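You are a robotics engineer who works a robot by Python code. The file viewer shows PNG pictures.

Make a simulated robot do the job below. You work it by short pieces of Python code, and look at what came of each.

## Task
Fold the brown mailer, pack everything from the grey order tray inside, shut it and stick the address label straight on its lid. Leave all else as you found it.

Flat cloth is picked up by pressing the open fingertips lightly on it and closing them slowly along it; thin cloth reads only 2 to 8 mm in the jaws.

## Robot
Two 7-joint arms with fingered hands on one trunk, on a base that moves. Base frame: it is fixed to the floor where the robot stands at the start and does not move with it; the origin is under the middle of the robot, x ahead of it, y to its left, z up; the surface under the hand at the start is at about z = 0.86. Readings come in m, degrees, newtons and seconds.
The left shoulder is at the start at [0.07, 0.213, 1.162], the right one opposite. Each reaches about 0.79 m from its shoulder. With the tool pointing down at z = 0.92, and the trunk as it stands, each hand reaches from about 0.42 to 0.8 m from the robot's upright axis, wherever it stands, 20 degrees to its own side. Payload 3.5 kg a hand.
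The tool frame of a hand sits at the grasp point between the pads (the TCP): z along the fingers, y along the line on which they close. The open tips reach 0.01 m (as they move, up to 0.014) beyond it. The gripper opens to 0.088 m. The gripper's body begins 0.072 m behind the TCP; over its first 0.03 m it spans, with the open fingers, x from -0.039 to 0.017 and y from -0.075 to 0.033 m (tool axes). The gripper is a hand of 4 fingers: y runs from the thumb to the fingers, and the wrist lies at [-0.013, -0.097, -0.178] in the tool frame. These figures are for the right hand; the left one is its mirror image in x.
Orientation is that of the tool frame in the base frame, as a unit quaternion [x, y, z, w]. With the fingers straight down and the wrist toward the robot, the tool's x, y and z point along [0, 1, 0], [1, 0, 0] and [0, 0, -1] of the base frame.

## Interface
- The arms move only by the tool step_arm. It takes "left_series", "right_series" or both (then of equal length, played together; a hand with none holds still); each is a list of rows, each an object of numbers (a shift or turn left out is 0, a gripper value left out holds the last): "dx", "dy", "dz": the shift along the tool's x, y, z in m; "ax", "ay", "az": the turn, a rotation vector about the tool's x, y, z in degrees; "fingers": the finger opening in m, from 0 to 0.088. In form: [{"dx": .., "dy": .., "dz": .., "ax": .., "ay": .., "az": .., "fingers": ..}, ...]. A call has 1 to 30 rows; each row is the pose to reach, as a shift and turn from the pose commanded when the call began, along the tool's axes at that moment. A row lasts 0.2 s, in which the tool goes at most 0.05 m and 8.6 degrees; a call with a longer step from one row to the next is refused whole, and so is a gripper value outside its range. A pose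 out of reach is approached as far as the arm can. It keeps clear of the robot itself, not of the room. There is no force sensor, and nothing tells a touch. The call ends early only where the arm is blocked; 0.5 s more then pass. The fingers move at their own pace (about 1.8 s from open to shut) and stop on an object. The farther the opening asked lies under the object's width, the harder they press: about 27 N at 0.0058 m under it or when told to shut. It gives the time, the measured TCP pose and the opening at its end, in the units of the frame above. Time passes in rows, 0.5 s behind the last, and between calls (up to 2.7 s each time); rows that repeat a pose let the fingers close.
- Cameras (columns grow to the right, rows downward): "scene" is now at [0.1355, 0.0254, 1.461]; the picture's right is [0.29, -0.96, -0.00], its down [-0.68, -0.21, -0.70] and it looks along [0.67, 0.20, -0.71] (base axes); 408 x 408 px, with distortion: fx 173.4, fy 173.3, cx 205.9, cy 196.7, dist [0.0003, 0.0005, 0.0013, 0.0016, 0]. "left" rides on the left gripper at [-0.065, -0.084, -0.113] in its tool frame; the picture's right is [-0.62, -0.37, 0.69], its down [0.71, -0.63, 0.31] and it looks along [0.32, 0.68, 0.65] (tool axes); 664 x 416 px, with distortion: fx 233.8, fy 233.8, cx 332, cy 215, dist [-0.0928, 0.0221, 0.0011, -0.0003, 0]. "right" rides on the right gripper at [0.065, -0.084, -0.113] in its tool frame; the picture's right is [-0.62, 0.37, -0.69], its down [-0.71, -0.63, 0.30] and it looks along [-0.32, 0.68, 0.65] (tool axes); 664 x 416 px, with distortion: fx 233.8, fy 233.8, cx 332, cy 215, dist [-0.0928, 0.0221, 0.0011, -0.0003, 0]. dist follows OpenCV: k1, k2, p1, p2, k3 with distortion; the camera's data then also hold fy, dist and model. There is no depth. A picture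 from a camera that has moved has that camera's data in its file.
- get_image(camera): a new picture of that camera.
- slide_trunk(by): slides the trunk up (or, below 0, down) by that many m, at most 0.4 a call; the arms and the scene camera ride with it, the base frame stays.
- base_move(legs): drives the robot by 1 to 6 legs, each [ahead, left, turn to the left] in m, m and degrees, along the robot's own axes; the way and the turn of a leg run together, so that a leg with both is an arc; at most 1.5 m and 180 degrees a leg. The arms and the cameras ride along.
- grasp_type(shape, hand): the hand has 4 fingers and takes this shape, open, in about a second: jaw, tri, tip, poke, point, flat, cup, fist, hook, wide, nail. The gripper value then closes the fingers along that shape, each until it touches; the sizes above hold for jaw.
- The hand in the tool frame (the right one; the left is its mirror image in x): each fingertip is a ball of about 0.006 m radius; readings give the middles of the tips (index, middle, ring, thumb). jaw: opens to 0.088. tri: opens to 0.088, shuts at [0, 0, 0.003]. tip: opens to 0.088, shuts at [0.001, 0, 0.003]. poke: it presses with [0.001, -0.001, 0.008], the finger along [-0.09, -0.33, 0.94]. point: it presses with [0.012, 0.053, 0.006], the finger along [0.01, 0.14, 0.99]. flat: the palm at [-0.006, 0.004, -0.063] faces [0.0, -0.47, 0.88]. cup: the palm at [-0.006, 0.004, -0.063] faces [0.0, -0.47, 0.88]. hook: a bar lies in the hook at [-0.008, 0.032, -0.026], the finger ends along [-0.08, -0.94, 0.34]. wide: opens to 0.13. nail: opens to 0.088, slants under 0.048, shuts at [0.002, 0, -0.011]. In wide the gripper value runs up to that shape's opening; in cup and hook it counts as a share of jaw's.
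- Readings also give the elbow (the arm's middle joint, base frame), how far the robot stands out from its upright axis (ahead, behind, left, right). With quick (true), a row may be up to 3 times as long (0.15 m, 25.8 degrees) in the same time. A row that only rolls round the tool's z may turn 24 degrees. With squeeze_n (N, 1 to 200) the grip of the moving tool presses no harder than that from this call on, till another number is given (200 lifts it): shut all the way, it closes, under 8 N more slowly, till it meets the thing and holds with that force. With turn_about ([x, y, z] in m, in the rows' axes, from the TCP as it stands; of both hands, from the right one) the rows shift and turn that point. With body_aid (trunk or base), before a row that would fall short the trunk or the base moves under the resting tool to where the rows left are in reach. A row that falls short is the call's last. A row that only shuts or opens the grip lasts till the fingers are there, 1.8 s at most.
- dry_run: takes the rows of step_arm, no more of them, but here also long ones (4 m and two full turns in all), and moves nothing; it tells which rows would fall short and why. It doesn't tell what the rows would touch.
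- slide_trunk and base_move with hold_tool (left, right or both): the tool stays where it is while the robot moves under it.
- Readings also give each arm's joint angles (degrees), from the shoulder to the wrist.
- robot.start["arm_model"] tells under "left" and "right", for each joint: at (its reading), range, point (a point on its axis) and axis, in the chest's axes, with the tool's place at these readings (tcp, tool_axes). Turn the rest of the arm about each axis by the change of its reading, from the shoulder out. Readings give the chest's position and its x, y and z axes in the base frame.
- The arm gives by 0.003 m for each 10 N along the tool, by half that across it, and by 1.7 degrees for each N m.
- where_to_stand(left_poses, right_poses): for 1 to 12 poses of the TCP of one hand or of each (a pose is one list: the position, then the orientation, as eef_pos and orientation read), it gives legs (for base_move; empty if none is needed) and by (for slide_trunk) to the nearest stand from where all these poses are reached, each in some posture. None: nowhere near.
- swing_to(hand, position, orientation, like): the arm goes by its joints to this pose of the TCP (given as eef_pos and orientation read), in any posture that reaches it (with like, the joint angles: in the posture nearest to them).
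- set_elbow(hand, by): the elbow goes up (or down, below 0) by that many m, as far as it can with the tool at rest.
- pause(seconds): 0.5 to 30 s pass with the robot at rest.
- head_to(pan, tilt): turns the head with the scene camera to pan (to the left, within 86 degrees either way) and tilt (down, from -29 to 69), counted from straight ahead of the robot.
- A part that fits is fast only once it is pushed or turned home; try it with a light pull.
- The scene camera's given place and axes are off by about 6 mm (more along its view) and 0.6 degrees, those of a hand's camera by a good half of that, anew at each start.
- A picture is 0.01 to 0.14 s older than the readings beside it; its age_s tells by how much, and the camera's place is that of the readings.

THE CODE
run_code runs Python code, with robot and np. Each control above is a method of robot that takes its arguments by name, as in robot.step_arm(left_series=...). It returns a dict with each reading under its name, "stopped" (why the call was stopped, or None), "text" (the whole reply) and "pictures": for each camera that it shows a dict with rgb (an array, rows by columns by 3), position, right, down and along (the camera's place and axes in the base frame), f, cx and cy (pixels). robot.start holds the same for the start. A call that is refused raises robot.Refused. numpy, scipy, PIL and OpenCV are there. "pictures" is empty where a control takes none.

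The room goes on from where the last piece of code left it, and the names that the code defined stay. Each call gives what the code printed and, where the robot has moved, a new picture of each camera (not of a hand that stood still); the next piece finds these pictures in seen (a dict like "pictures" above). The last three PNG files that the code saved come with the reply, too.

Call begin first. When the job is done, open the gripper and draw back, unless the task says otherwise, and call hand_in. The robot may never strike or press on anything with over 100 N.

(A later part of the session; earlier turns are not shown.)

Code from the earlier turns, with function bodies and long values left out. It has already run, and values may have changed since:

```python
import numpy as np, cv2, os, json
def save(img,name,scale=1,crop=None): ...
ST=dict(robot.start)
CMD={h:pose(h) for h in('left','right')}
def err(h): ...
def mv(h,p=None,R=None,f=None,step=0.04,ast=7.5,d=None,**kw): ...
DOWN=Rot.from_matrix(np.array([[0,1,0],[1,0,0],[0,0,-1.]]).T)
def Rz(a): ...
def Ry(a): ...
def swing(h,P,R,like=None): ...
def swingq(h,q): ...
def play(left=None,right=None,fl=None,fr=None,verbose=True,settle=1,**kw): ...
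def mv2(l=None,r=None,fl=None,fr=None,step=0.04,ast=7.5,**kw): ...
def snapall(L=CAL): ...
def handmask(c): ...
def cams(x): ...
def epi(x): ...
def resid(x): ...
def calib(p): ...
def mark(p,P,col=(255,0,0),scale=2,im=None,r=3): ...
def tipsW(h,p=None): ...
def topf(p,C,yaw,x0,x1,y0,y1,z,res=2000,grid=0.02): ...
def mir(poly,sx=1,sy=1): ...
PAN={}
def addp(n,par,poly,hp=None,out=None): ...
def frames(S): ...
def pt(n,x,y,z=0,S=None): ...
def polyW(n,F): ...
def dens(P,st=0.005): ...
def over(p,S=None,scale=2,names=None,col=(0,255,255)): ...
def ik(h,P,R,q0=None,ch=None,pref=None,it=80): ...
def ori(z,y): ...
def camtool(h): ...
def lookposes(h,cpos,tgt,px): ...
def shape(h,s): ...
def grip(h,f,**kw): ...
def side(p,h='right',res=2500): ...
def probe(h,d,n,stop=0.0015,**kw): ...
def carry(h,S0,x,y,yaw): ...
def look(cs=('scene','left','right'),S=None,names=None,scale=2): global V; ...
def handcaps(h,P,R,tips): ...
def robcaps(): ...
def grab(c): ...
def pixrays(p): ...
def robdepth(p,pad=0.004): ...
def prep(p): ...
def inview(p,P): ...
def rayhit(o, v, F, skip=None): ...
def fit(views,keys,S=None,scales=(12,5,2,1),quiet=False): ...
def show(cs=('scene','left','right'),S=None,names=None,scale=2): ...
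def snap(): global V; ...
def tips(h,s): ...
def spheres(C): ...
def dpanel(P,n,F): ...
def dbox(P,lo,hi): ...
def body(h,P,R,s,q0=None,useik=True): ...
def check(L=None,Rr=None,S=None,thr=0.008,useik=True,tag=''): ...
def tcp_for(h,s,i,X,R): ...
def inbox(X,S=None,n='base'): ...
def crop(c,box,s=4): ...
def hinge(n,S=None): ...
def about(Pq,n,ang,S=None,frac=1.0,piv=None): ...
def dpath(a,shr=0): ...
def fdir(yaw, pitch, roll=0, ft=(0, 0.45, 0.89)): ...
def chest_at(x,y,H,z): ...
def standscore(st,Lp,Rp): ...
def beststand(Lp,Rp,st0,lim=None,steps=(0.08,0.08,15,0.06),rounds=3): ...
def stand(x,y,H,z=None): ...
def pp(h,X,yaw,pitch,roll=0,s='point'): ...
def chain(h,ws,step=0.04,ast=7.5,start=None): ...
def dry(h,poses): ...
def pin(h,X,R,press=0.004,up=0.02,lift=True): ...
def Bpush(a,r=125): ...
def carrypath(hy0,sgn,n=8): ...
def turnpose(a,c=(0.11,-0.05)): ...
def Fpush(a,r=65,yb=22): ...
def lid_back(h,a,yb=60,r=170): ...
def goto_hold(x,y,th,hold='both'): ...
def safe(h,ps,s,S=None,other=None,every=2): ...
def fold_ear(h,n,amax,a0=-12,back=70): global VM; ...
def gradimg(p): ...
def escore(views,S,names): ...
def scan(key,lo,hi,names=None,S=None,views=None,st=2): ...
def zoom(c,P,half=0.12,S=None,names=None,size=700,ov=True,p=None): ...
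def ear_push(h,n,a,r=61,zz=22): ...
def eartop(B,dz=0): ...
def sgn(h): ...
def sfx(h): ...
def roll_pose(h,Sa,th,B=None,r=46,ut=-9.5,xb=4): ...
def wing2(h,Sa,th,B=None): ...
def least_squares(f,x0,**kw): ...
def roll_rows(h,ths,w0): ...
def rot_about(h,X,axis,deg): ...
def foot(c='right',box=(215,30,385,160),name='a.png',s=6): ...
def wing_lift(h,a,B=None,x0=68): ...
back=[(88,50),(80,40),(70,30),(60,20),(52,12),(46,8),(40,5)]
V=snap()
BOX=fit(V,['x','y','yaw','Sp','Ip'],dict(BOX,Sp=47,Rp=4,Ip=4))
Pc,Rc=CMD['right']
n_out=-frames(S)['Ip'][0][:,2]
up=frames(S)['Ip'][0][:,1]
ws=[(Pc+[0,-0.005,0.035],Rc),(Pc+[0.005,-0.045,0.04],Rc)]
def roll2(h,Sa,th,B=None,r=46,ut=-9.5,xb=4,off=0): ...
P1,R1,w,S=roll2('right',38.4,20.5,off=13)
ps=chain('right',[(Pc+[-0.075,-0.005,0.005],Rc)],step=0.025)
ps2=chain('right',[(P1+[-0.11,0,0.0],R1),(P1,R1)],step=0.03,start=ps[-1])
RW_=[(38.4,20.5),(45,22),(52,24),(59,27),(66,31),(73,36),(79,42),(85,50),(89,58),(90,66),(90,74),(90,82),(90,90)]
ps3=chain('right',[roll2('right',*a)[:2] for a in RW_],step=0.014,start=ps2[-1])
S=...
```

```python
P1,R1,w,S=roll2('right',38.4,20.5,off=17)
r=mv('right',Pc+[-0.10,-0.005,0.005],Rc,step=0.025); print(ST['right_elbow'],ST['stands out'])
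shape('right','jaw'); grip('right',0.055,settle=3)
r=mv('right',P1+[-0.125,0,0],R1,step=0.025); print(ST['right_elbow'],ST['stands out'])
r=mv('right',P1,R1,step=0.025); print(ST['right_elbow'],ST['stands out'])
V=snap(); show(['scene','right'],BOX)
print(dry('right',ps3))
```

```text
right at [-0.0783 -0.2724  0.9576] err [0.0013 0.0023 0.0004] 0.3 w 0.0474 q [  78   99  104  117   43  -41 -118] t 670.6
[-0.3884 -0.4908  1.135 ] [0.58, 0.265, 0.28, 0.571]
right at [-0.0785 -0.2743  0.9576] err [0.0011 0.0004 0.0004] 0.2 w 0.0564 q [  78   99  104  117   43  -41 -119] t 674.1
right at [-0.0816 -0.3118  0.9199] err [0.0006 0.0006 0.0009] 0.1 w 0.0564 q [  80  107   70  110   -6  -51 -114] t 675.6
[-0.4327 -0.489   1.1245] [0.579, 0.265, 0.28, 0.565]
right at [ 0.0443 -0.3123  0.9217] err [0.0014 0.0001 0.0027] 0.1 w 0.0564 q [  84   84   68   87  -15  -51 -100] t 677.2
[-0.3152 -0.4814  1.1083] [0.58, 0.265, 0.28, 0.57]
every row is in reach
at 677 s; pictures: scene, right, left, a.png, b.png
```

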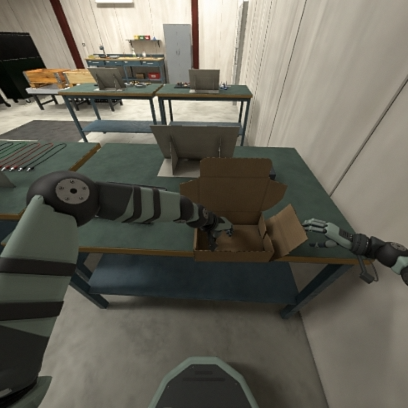

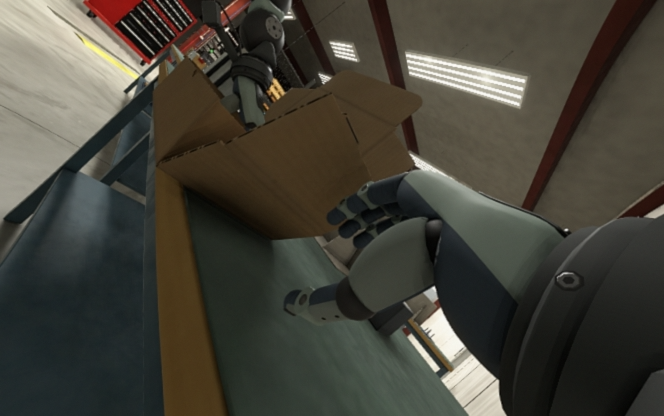

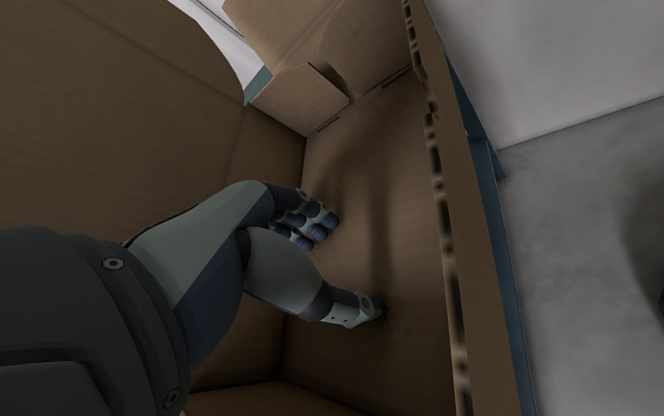

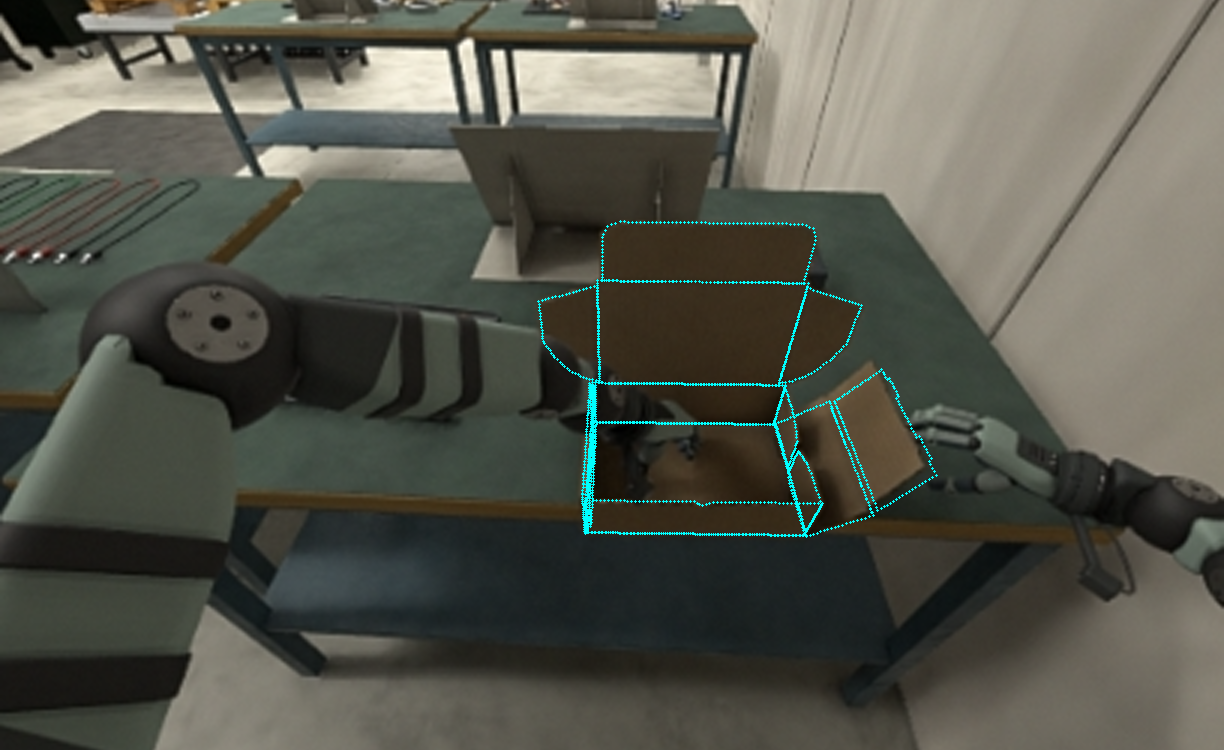

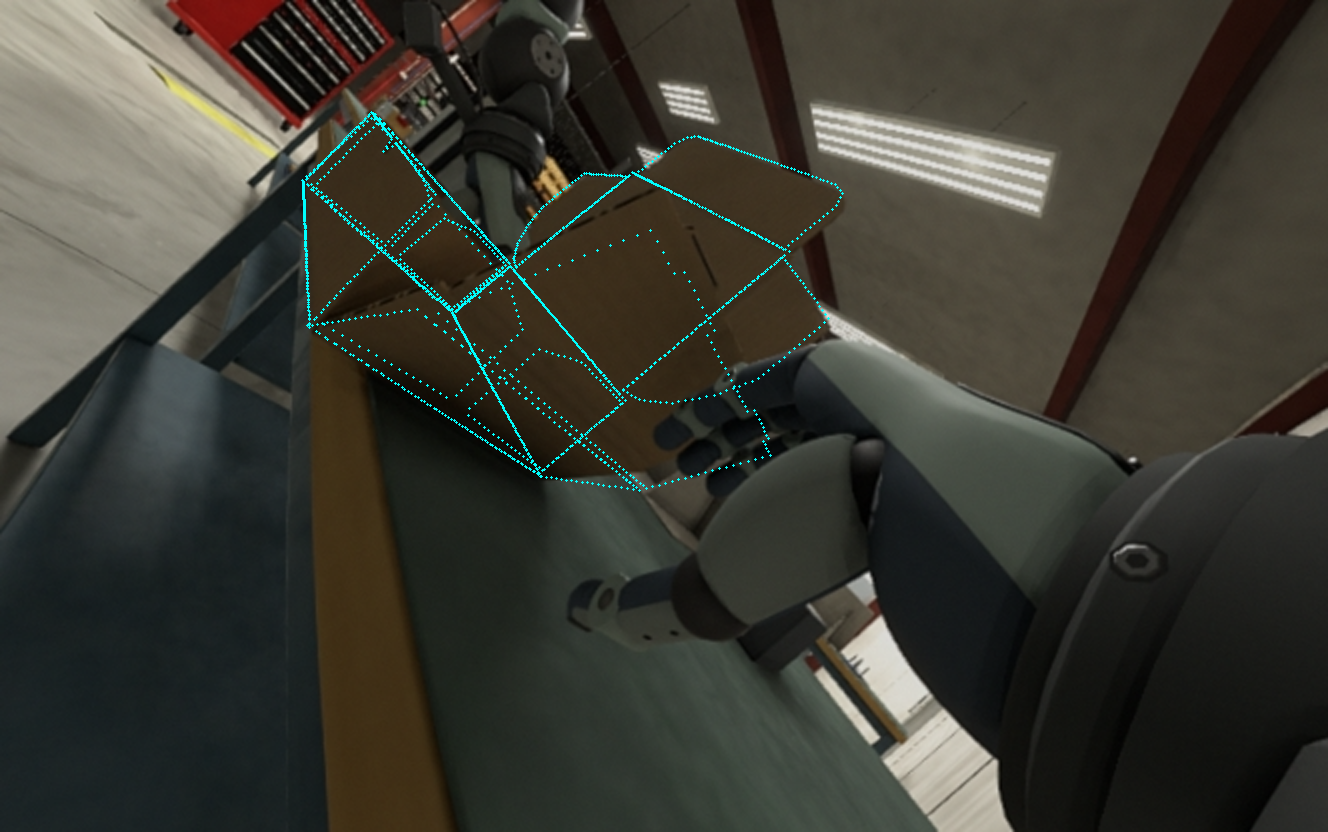

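```python
ps3=chain('right',[roll2('right',*a)[:2] for a in RW_[1:]],step=0.014)
r=play(right=ps3,fr=0.055,settle=2); print(ST['right_elbow'],ST['stands out'],err('left'))
V=snap(); BOX.update(Sp=90,Rp=45,Ip=45); BOX=fit(V,['x','y','yaw'],BOX); show(['scene','left','right'],BOX)
print([np.round(inbox(t,BOX),1) for t in tipsW('right')])
```

```text
right at [ 0.052  -0.1625  0.9379] err [-0.0001 -0.0005 -0.0002] 0.2 w 0.0564 q [ 102   56   65   82   26  -59 -122] t 682.2
[-0.1944 -0.4152  1.1513] [0.579, 0.265, 0.281, 0.514] (array([ 0.0008, -0.0007,  0.0059]), np.float64(0.73475043436651))
fit {'x': 0.0519, 'y': -0.0597, 'yaw': 182.0} med 0.94 n 857
[array([ 7.7, 72.1, 88.1]), array([-5.5, 69.3, 88.1]), array([-18.8,  73.1,  91.1]), array([  3.3, 132.9,  57.7])]
at 682 s; pictures: scene, right, left, a.png, b.png, c.png
```

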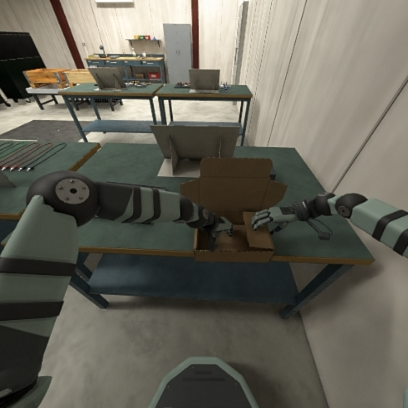

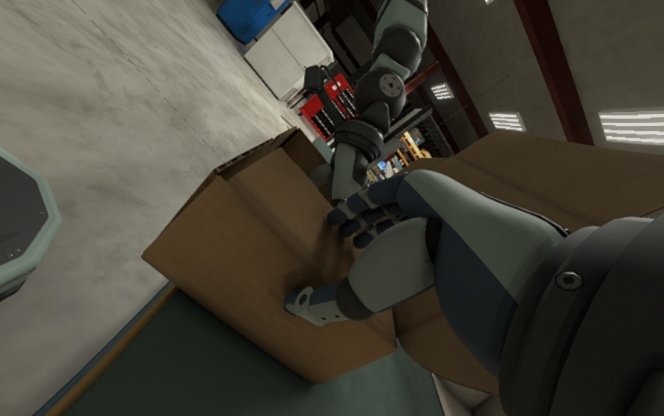

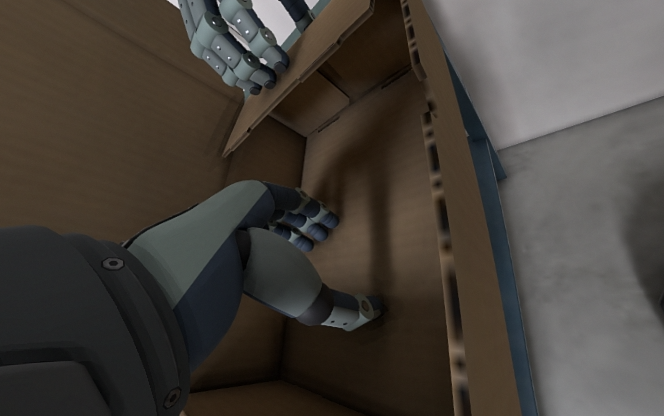

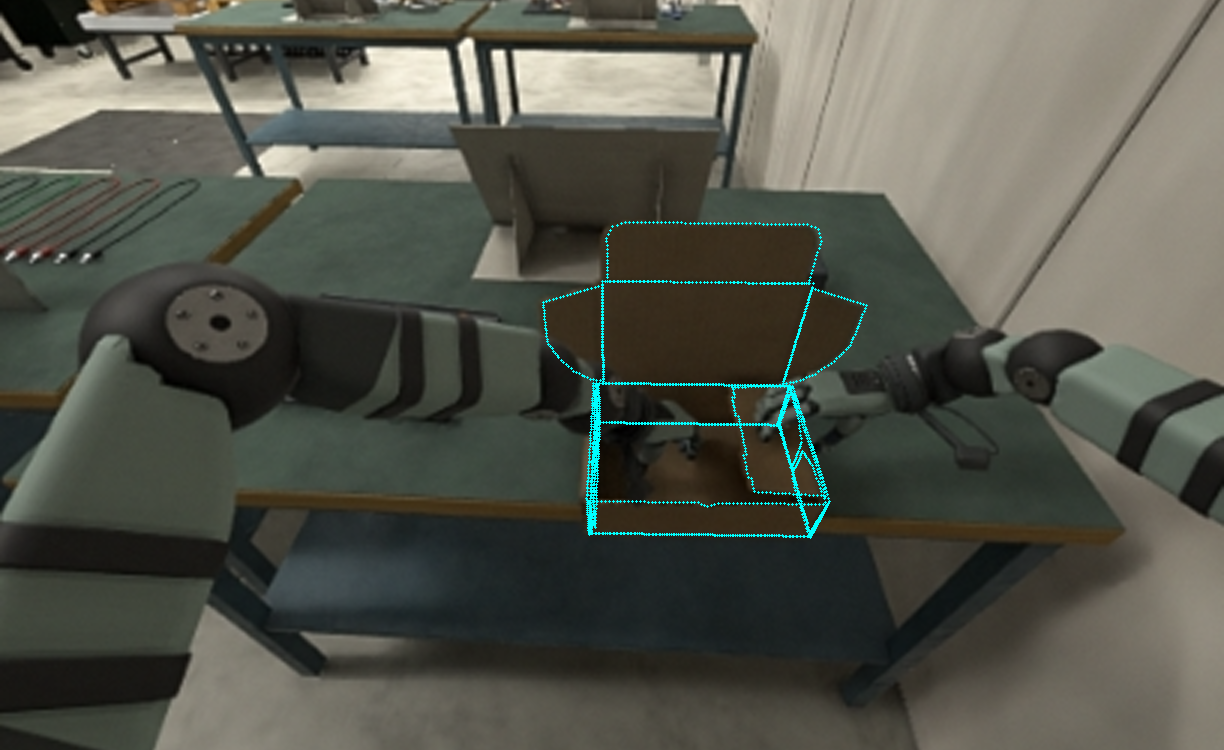

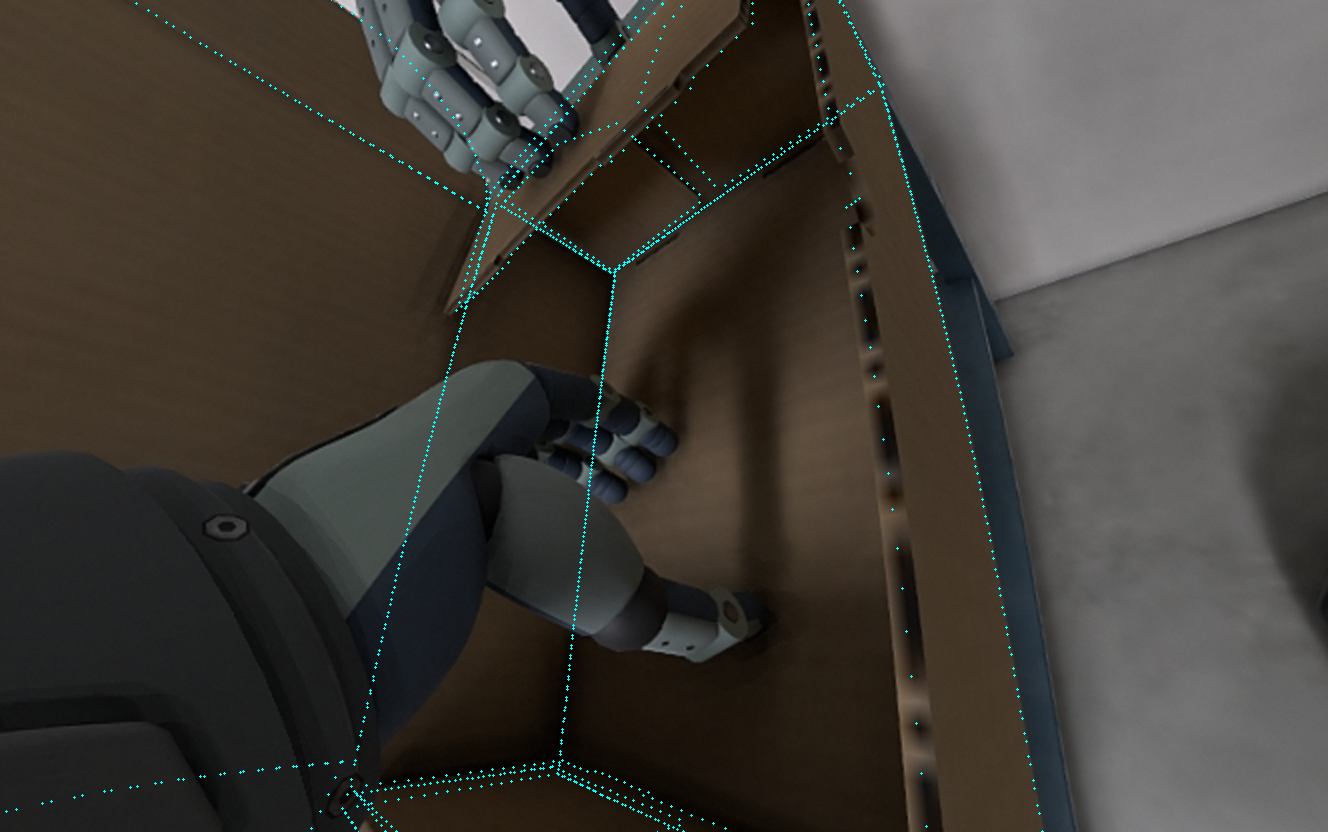

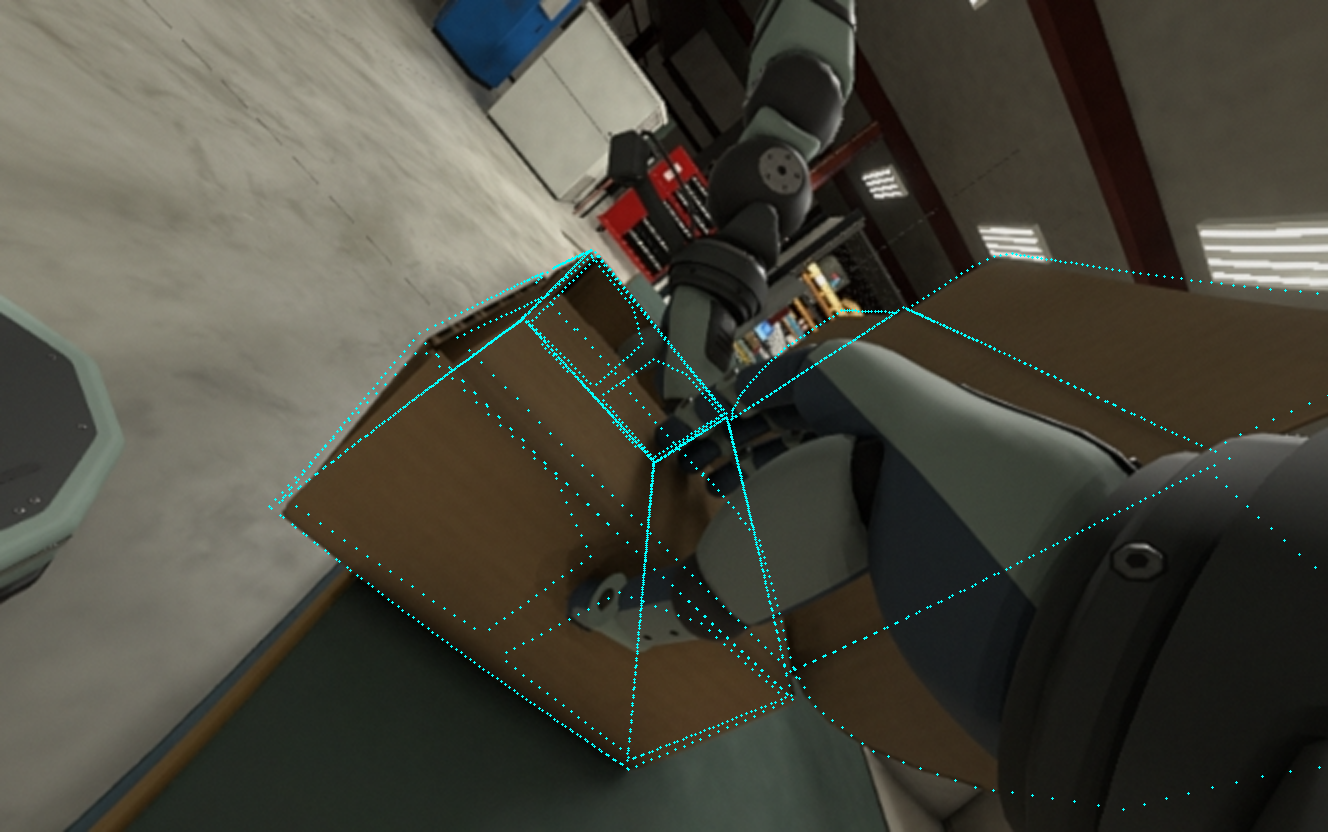

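```python
BOX['y']=-0.0568
ps,fs,S=roll_rows('right',np.arange(94,181,4.3),0.055)
print(fs)
r=play(right=ps[:14],fr=fs[:14],settle=2,squeeze_n=45); print(err('left'),[np.round(inbox(t,BOX),1) for t in tipsW('right')])
V=snap(); foot('left',(230,0,430,160),'a.png',5)
r=play(right=ps[14:],fr=fs[14:],settle=2); print(err('left'),[np.round(inbox(t,BOX),1) for t in tipsW('right')])
V=snap(); foot('left',(230,0,430,160),'b.png',5)
```

```text
[0.055, 0.055, 0.055, 0.055, np.float64(0.0507), np.float64(0.0507), np.float64(0.0507), np.float64(0.0464), np.float64(0.0464), np.float64(0.0429), np.float64(0.0429), np.float64(0.0387), np.float64(0.0387), np.float64(0.0338), np.float64(0.0338), np.float64(0.0282), np.float64(0.0282), np.float64(0.0221), np.float64(0.0221), np.float64(0.0155), np.float64(0.012)]
right at [ 0.0526 -0.1677  0.9098] err [0.0007 0.0012 0.0026] 0.5 w 0.0326 q [ 116   44   52   86   40  -43 -123] t 685.9
(array([ 0.0005, -0.0018,  0.0061]), np.float64(0.4597041349182062)) [array([ 8.1, 86.4, 44.6]), array([-5.4, 86.2, 44.4]), array([-19.9,  89.3,  47.7]), array([  3.2, 128. ,  47.1])]
right at [ 0.052  -0.1755  0.9001] err [-0.0003  0.0042  0.005 ] 0.5 w 0.0252 q [ 115   44   50   86   40  -43 -124] t 688.2
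(array([-0.0007, -0.0009,  0.0053]), np.float64(0.42912216884703513)) [array([ 8.9, 97.5, 35.4]), array([-5.2, 98.4, 34.5]), array([-18.7,  98.1,  37.7]), array([  5.4, 129.4,  38.2])]
at 688 s; pictures: scene, right, a.png, b.png
```

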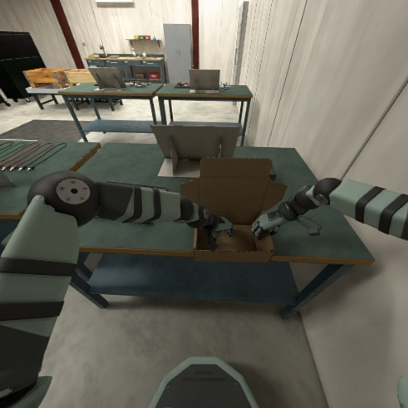

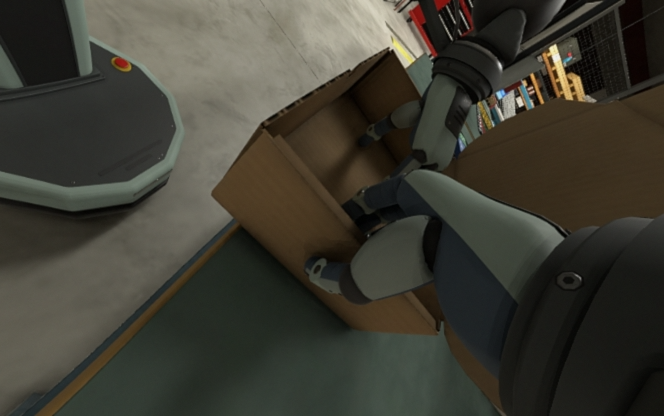

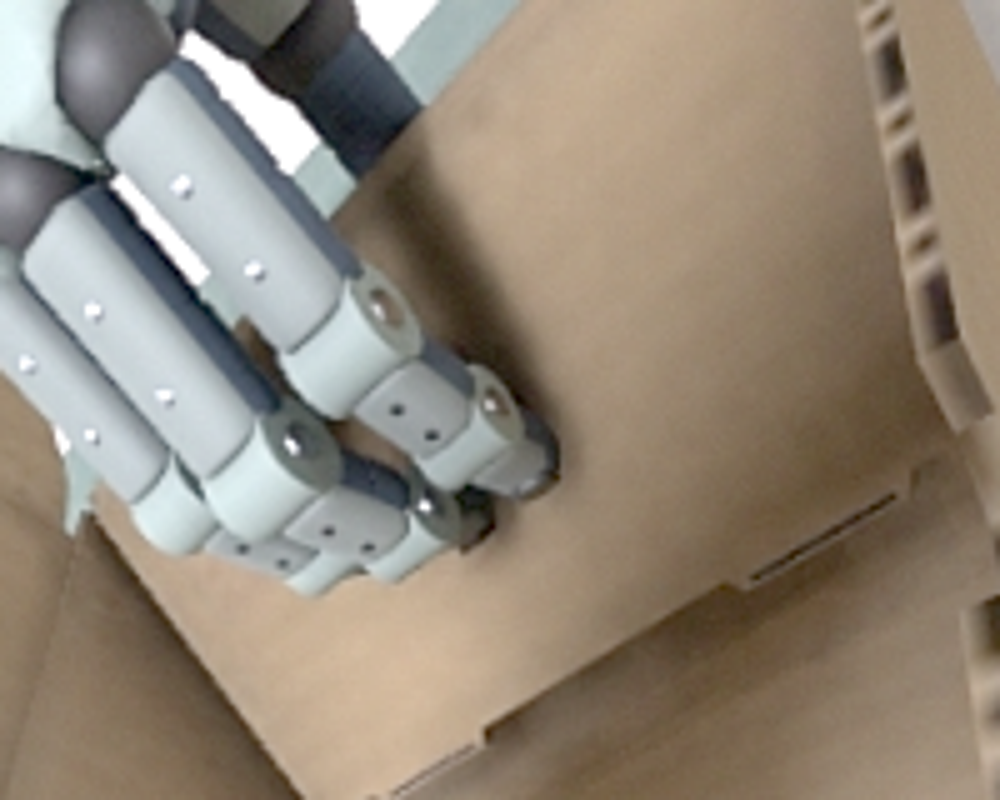

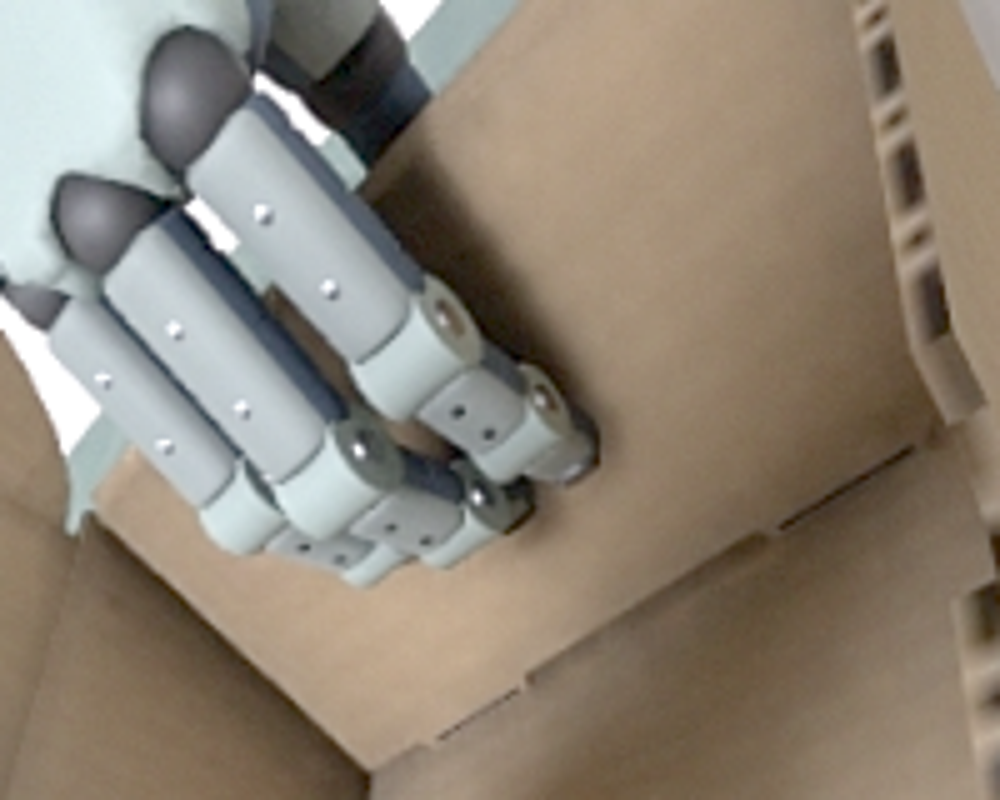

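```python
grip('right',0.0,settle=2,squeeze_n=45)
Xt=tipsW('right')[3].copy(); axr=CMD['right'][1].apply([1,0,0])
P,R=rot_about('right',Xt,axr,5)
if (P+R.apply([0,0.016,0]))[2]<(CMD['right'][0]+CMD['right'][1].apply([0,0.016,0]))[2]: axr=-axr
nrot=0
for i in range(6):
    P,R=rot_about('right',Xt,axr,4); nrot+=1
    r=play(right=[(P,R)],fr=0.0,settle=1,verbose=False)
    print(i,ST['right_gripper_width'],err('right'),[np.round(inbox(t,BOX),1) for t in tipsW('right')[[0,1,3]]])
    if ST['right_gripper_width']<0.0125 or not r['ok']: break
V=snap(); foot('left',(230,0,430,160),'a.png',5)
```

```text
right at [ 0.0522 -0.1765  0.9005] err [-0.      0.0032  0.0054] 0.5 w 0.0234 q [ 115   44   50   86   40  -43 -124] t 689.3
0 0.023 (array([0.0001, 0.0023, 0.0029]), np.float64(0.5671135654908505)) [array([  7.8, 101.2,  34.2]), array([ -6.3, 100.1,  34.6]), array([  3.8, 129.4,  36.7])]
1 0.0231 (array([0.0004, 0.0029, 0.004 ]), np.float64(0.3073487277196023)) [array([  7.5, 100.6,  38.1]), array([-6.6, 99.1, 37.4]), array([  3.7, 126.4,  38. ])]
2 0.022 (array([-0.0008,  0.0014,  0.0019]), np.float64(0.3486500393643957)) [array([  8.8, 102.2,  38. ]), array([ -5.2, 102.4,  37.8]), array([  4.5, 127.1,  36.4])]
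3 0.019 (array([-0.0011, -0.0019,  0.0021]), np.float64(0.3158363692314502)) [array([  9.1, 110. ,  38.6]), array([ -5.5, 108.2,  38.8]), array([  4.8, 128.4,  37.6])]
4 0.0146 (array([ 0.0008, -0.0022,  0.0017]), np.float64(0.3415156915987756)) [array([ 10.3, 112.1,  39. ]), array([ -5.8, 111.1,  39.7]), array([  4.2, 127.2,  36.4])]
5 0.0147 (array([ 0.0005, -0.0023,  0.0012]), np.float64(0.510374393669578)) [array([  9.3, 111.6,  39.6]), array([ -5.4, 111.2,  40.4]), array([  3.8, 127.5,  36.3])]
at 695 s; pictures: scene, right, a.png
```

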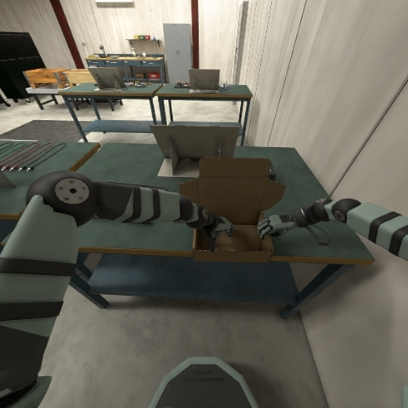

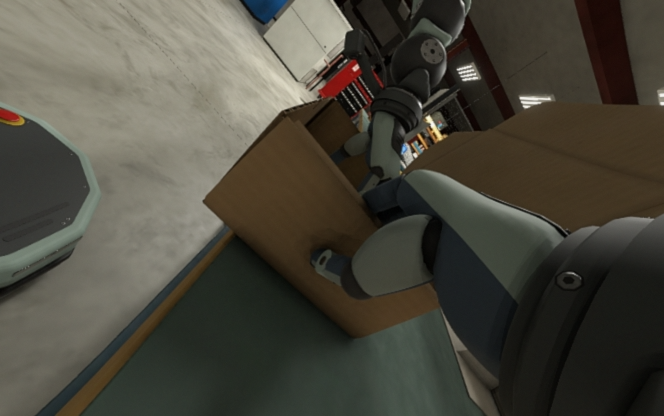

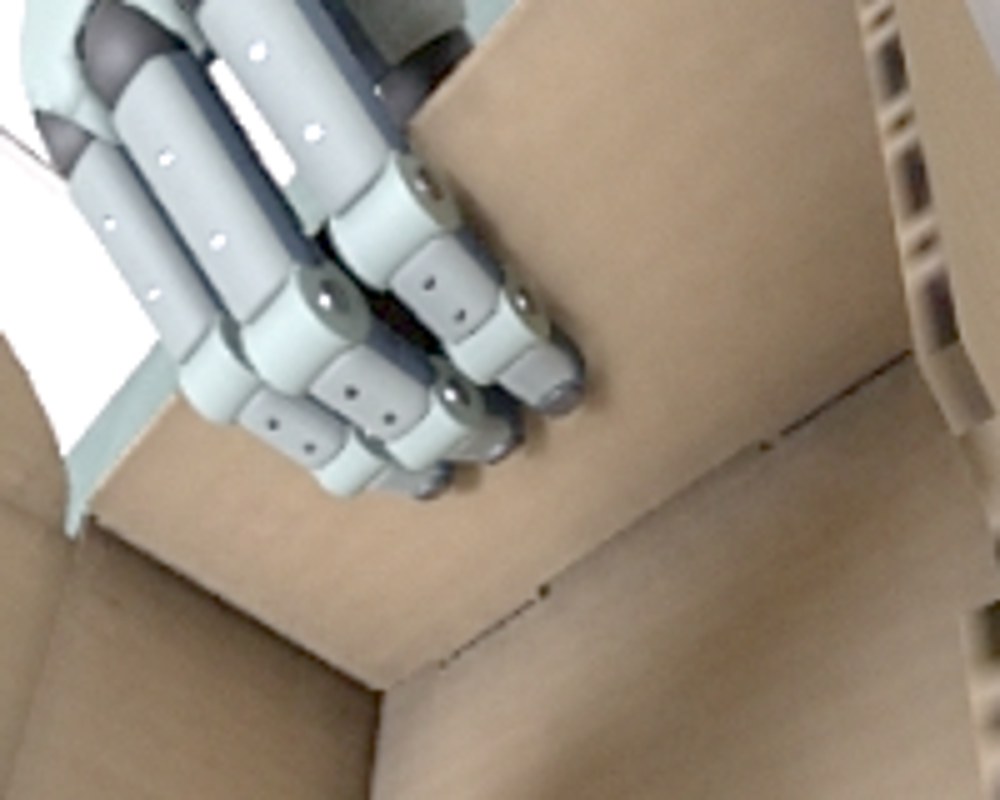

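```python
for i in range(4):
    P,R=rot_about('right',Xt,axr,-4)
    r=play(right=[(P,R)],fr=0.0,settle=1,verbose=False)
    print(ST['right_gripper_width'],err('right'),[np.round(inbox(t,BOX),1) for t in tipsW('right')[[0,1,3]]])
V=snap(); foot('left',(230,0,430,160),'a.png',5)
grip('right',0.022,settle=2)
V=snap(); foot('left',(230,0,430,160),'b.png',5)
```

```text
0.0146 (array([ 0.0004, -0.0019,  0.0019]), np.float64(0.49558261944874527)) [array([  9.3, 111.2,  39. ]), array([ -5.4, 110.7,  39.8]), array([  3.8, 127.3,  36.8])]
0.0139 (array([ 0.0008, -0.    ,  0.0025]), np.float64(0.3997855319393051)) [array([  8.9, 109.5,  38.3]), array([ -5.8, 108.9,  39.1]), array([  3.4, 125.7,  37.1])]
0.0137 (array([0.0007, 0.0003, 0.0032]), np.float64(0.4332859438866965)) [array([  8.1, 110.2,  37.7]), array([ -5.5, 109.9,  38.9]), array([  3.8, 126.5,  37.1])]
0.0138 (array([0.0007, 0.0008, 0.0037]), np.float64(0.16027448650002557)) [array([  8.2, 110. ,  37. ]), array([ -5.4, 109.5,  38.2]), array([  3.7, 126.2,  37.6])]
right at [ 0.0521 -0.1783  0.8975] err [-0.0001  0.0008  0.0016] 0.1 w 0.0194 q [ 111   48   54   84   37  -47 -127] t 698.9
at 699 s; pictures: scene, right, a.png, b.png
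```

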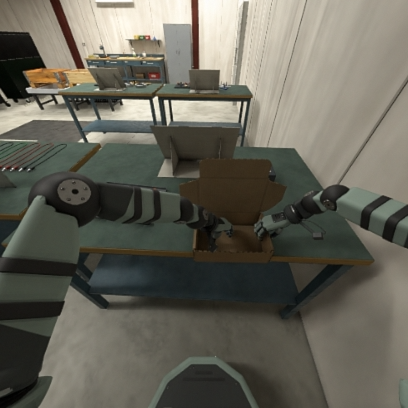

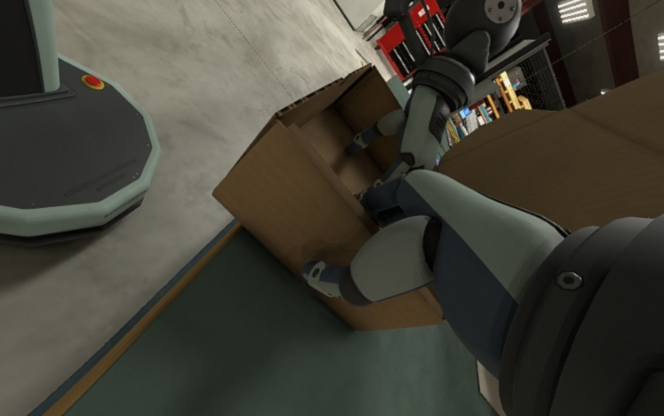

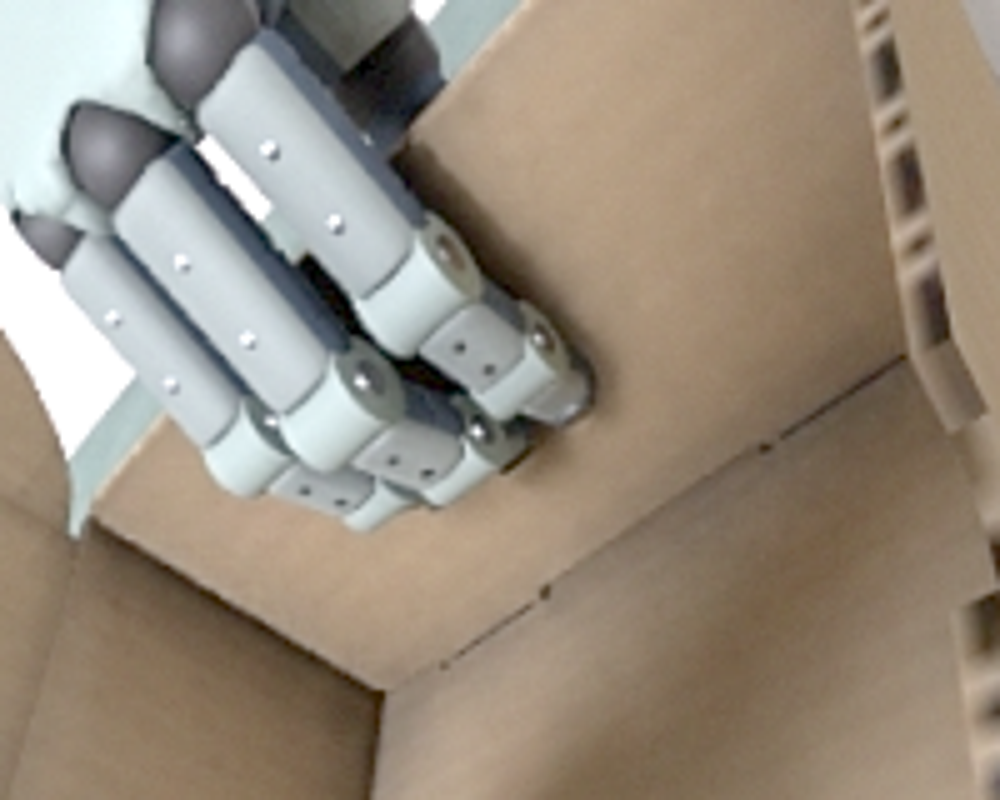

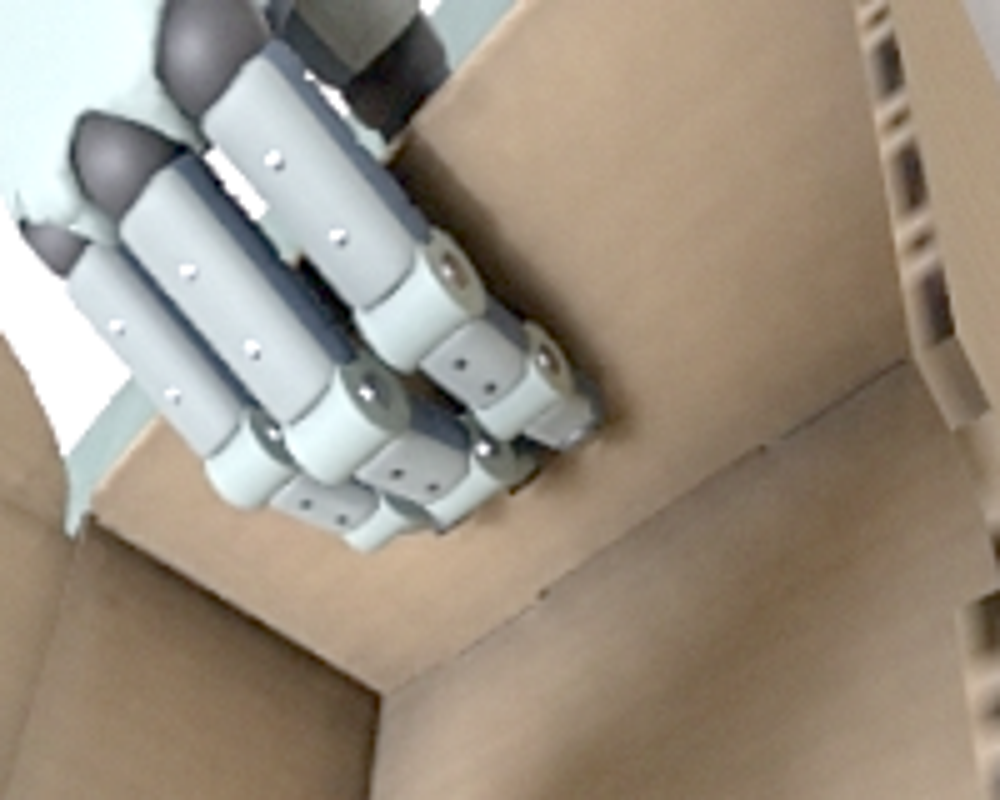

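```python
grip('right',0.042,settle=2)
V=snap(); foot('left',(230,0,430,160),'a.png',5)
mv('left',d=[0,0,0.012],step=0.008,verbose=False)
mv('left',d=[-0.005,0,0.11])
BOX.update(Sp=90,Rp=90,Ip=90)
V=snap(); BOX=fit(V,['x','y','yaw','B','L','F'],BOX)
save(over(V['left'],BOX,2),'b.png')
for n in ['L','Dp','T','F']: print(n,np.round(np.array(PAN[n]['poly'])*1000,1).tolist() if 'poly' in PAN[n] else PAN[n].keys())
```

```text
right at [ 0.0521 -0.1782  0.8976] err [-0.0002  0.0009  0.0017] 0.1 w 0.0409 q [ 111   48   54   84   37  -47 -127] t 700.3
left at [ 0.0532 -0.0244  0.9895] err [ 0.0014 -0.0003  0.001 ] 0.3 w 0.059 q [130   7  50  94  20 -15 -46] t 702.3
fit {'x': 0.0544, 'y': -0.055, 'yaw': 181.9, 'B': 87.5, 'L': 1.0, 'F': 86.9} med 0.57 n 994
L [[-154.5, -113.5, 0.0], [-310.0, -113.5, 0.0], [-310.0, 113.5, 0.0], [-154.5, 113.5, 0.0]]
Dp [[-158.0, 113.5, 0.0], [-162.0, 130.0, 0.0], [-176.0, 150.0, 0.0], [-198.0, 167.0, 0.0], [-224.0, 179.0, 0.0], [-282.0, 179.0, 0.0], [-304.0, 113.5, 0.0]]
T [[-310.0, -108.0, 0.0], [-362.0, -108.0, 0.0], [-375.0, -102.0, 0.0], [-380.0, -90.0, 0.0], [-380.0, 90.0, 0.0], [-375.0, 102.0, 0.0], [-362.0, 108.0, 0.0], [-310.0, 108.0, 0.0]]
F [[79.5, -122.5, 0.0], [154.5, -122.5, 0.0], [154.5, -10.0, 0.0], [146.0, 0.0, 0.0], [154.5, 10.0, 0.0], [154.5, 122.5, 0.0], [79.5, 122.5, 0.0]]
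at 702 s; pictures: scene, right, left, a.png, b.png
```

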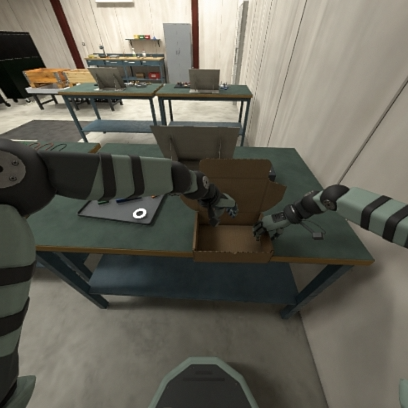

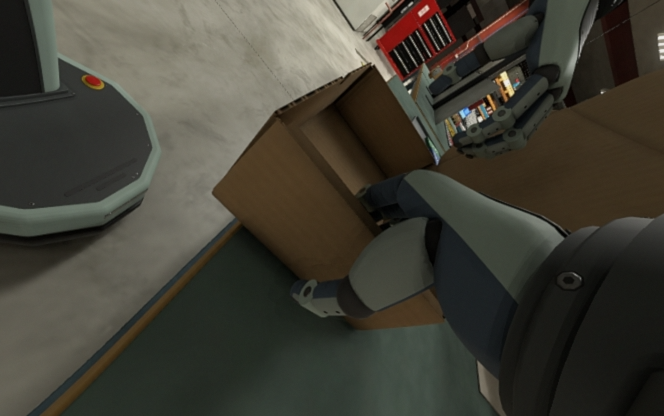

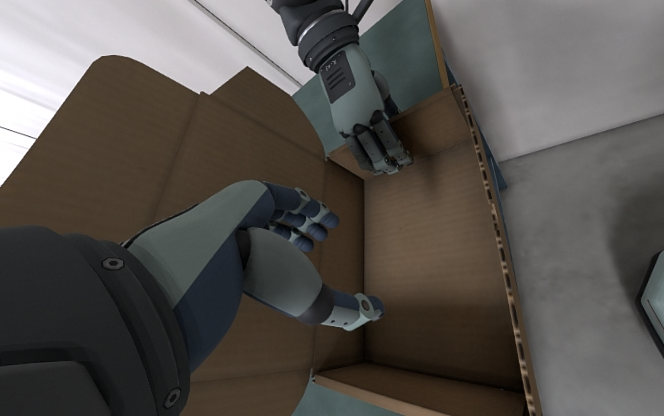

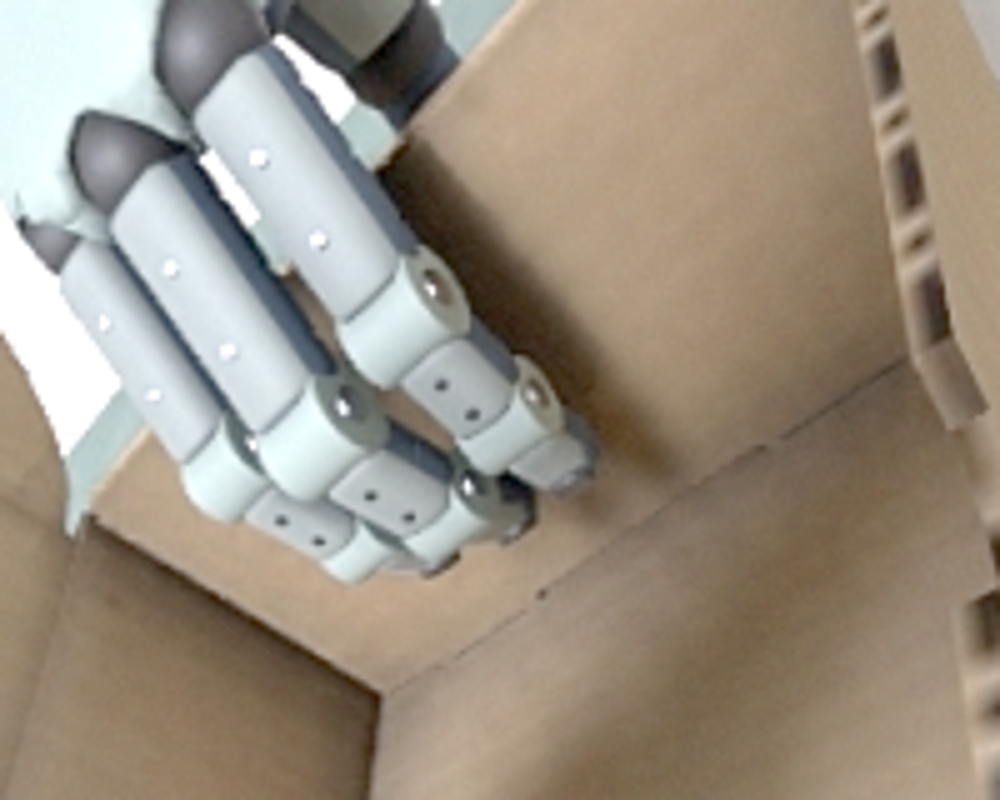

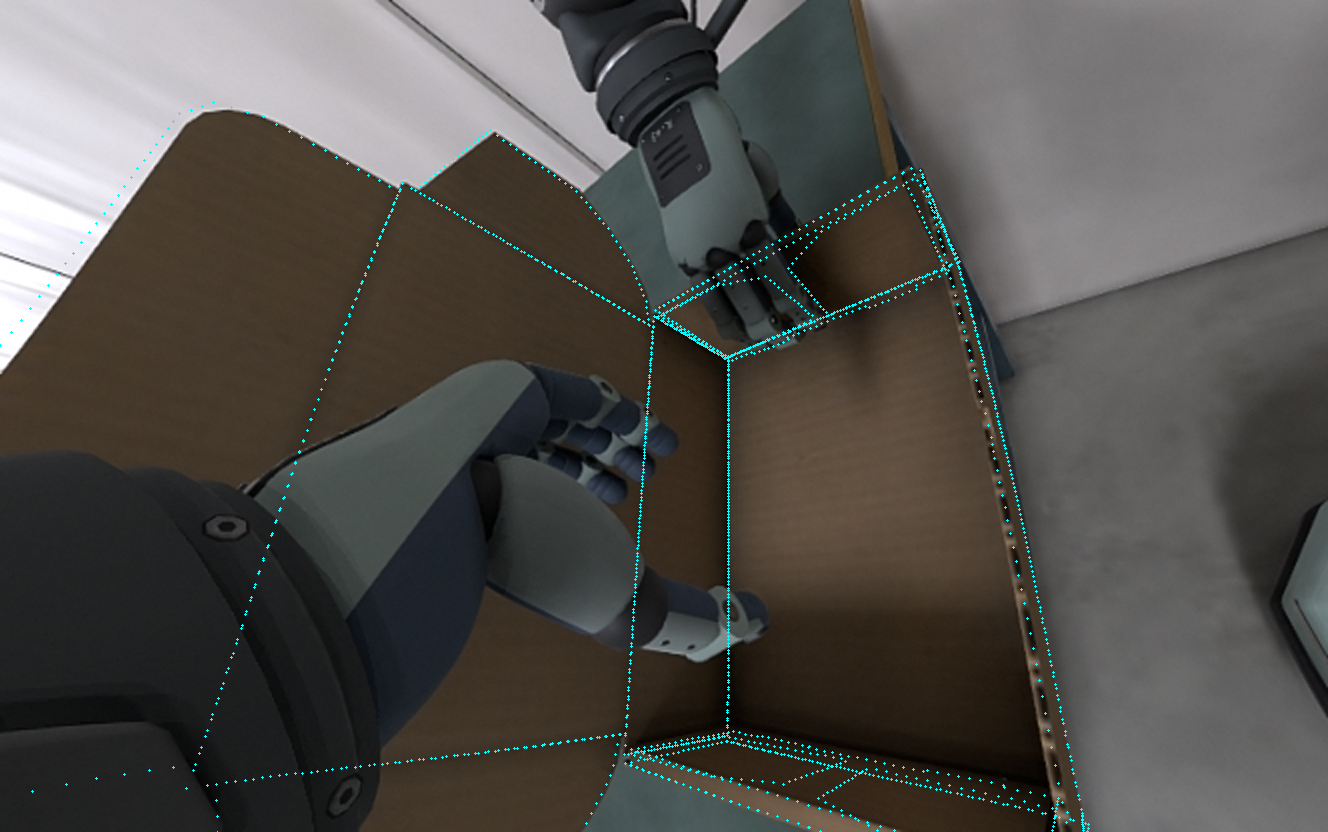

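```python
ps=chain('left',[([0.03,0.10,1.03],Rz(-45)*DOWN),([0.08,0.32,1.06],Rz(-5)*DOWN)])
safe('left',ps,0.06,every=3); print(dry('left',ps))
r=play(left=ps)
grip('right',0.0,settle=2,squeeze_n=14)
Pc,Rc=CMD['right']; c0=np.array([BOX['x'],BOX['y'],0]); c1=np.array([0.12,0.015,0]); Q=Rz(180-BOX['yaw'])
Pn=c1+Q.apply(Pc-c0); Rn=Q*Rc
ps=chain('right',[(Pn+[0,0,0.001],Rn)],step=0.01)
print(dry('right',ps))
r=play(right=ps,settle=2)
V=snap(); BOX=fit(V,['x','y','yaw','L'],dict(BOX,x=c1[0],y=c1[1],yaw=180)); show(['scene','left'],BOX)
```

```text
[0.0464 0.007  0.9989] L 
[0.03 0.1  1.03] L 
[0.055 0.21  1.045] L 
[0.08 0.32 1.06] L 
[0.08 0.32 1.06] L 
every row is in reach
left at [0.0759 0.3191 1.0629] err [-0.0041 -0.0009  0.0029] 0.5 w 0.059 q [152  39  29  99  40 -15 -40] t 705.7
right at [ 0.0536 -0.178   0.8974] err [0.0013 0.0012 0.0015] 0.2 w 0.0055 q [ 111   48   54   84   37  -47 -127] t 708.0
every row is in reach
right at [ 0.1132 -0.109   0.8962] err [-0.0006  0.     -0.0007] 0.1 w 0.0056 q [ 104   32   57   67   33  -49 -119] t 711.3
fit {'x': 0.1215, 'y': 0.0127, 'yaw': 178.1, 'L': 1.0} med 0.53 n 947
at 711 s; pictures: scene, right, left, a.png, b.png
```

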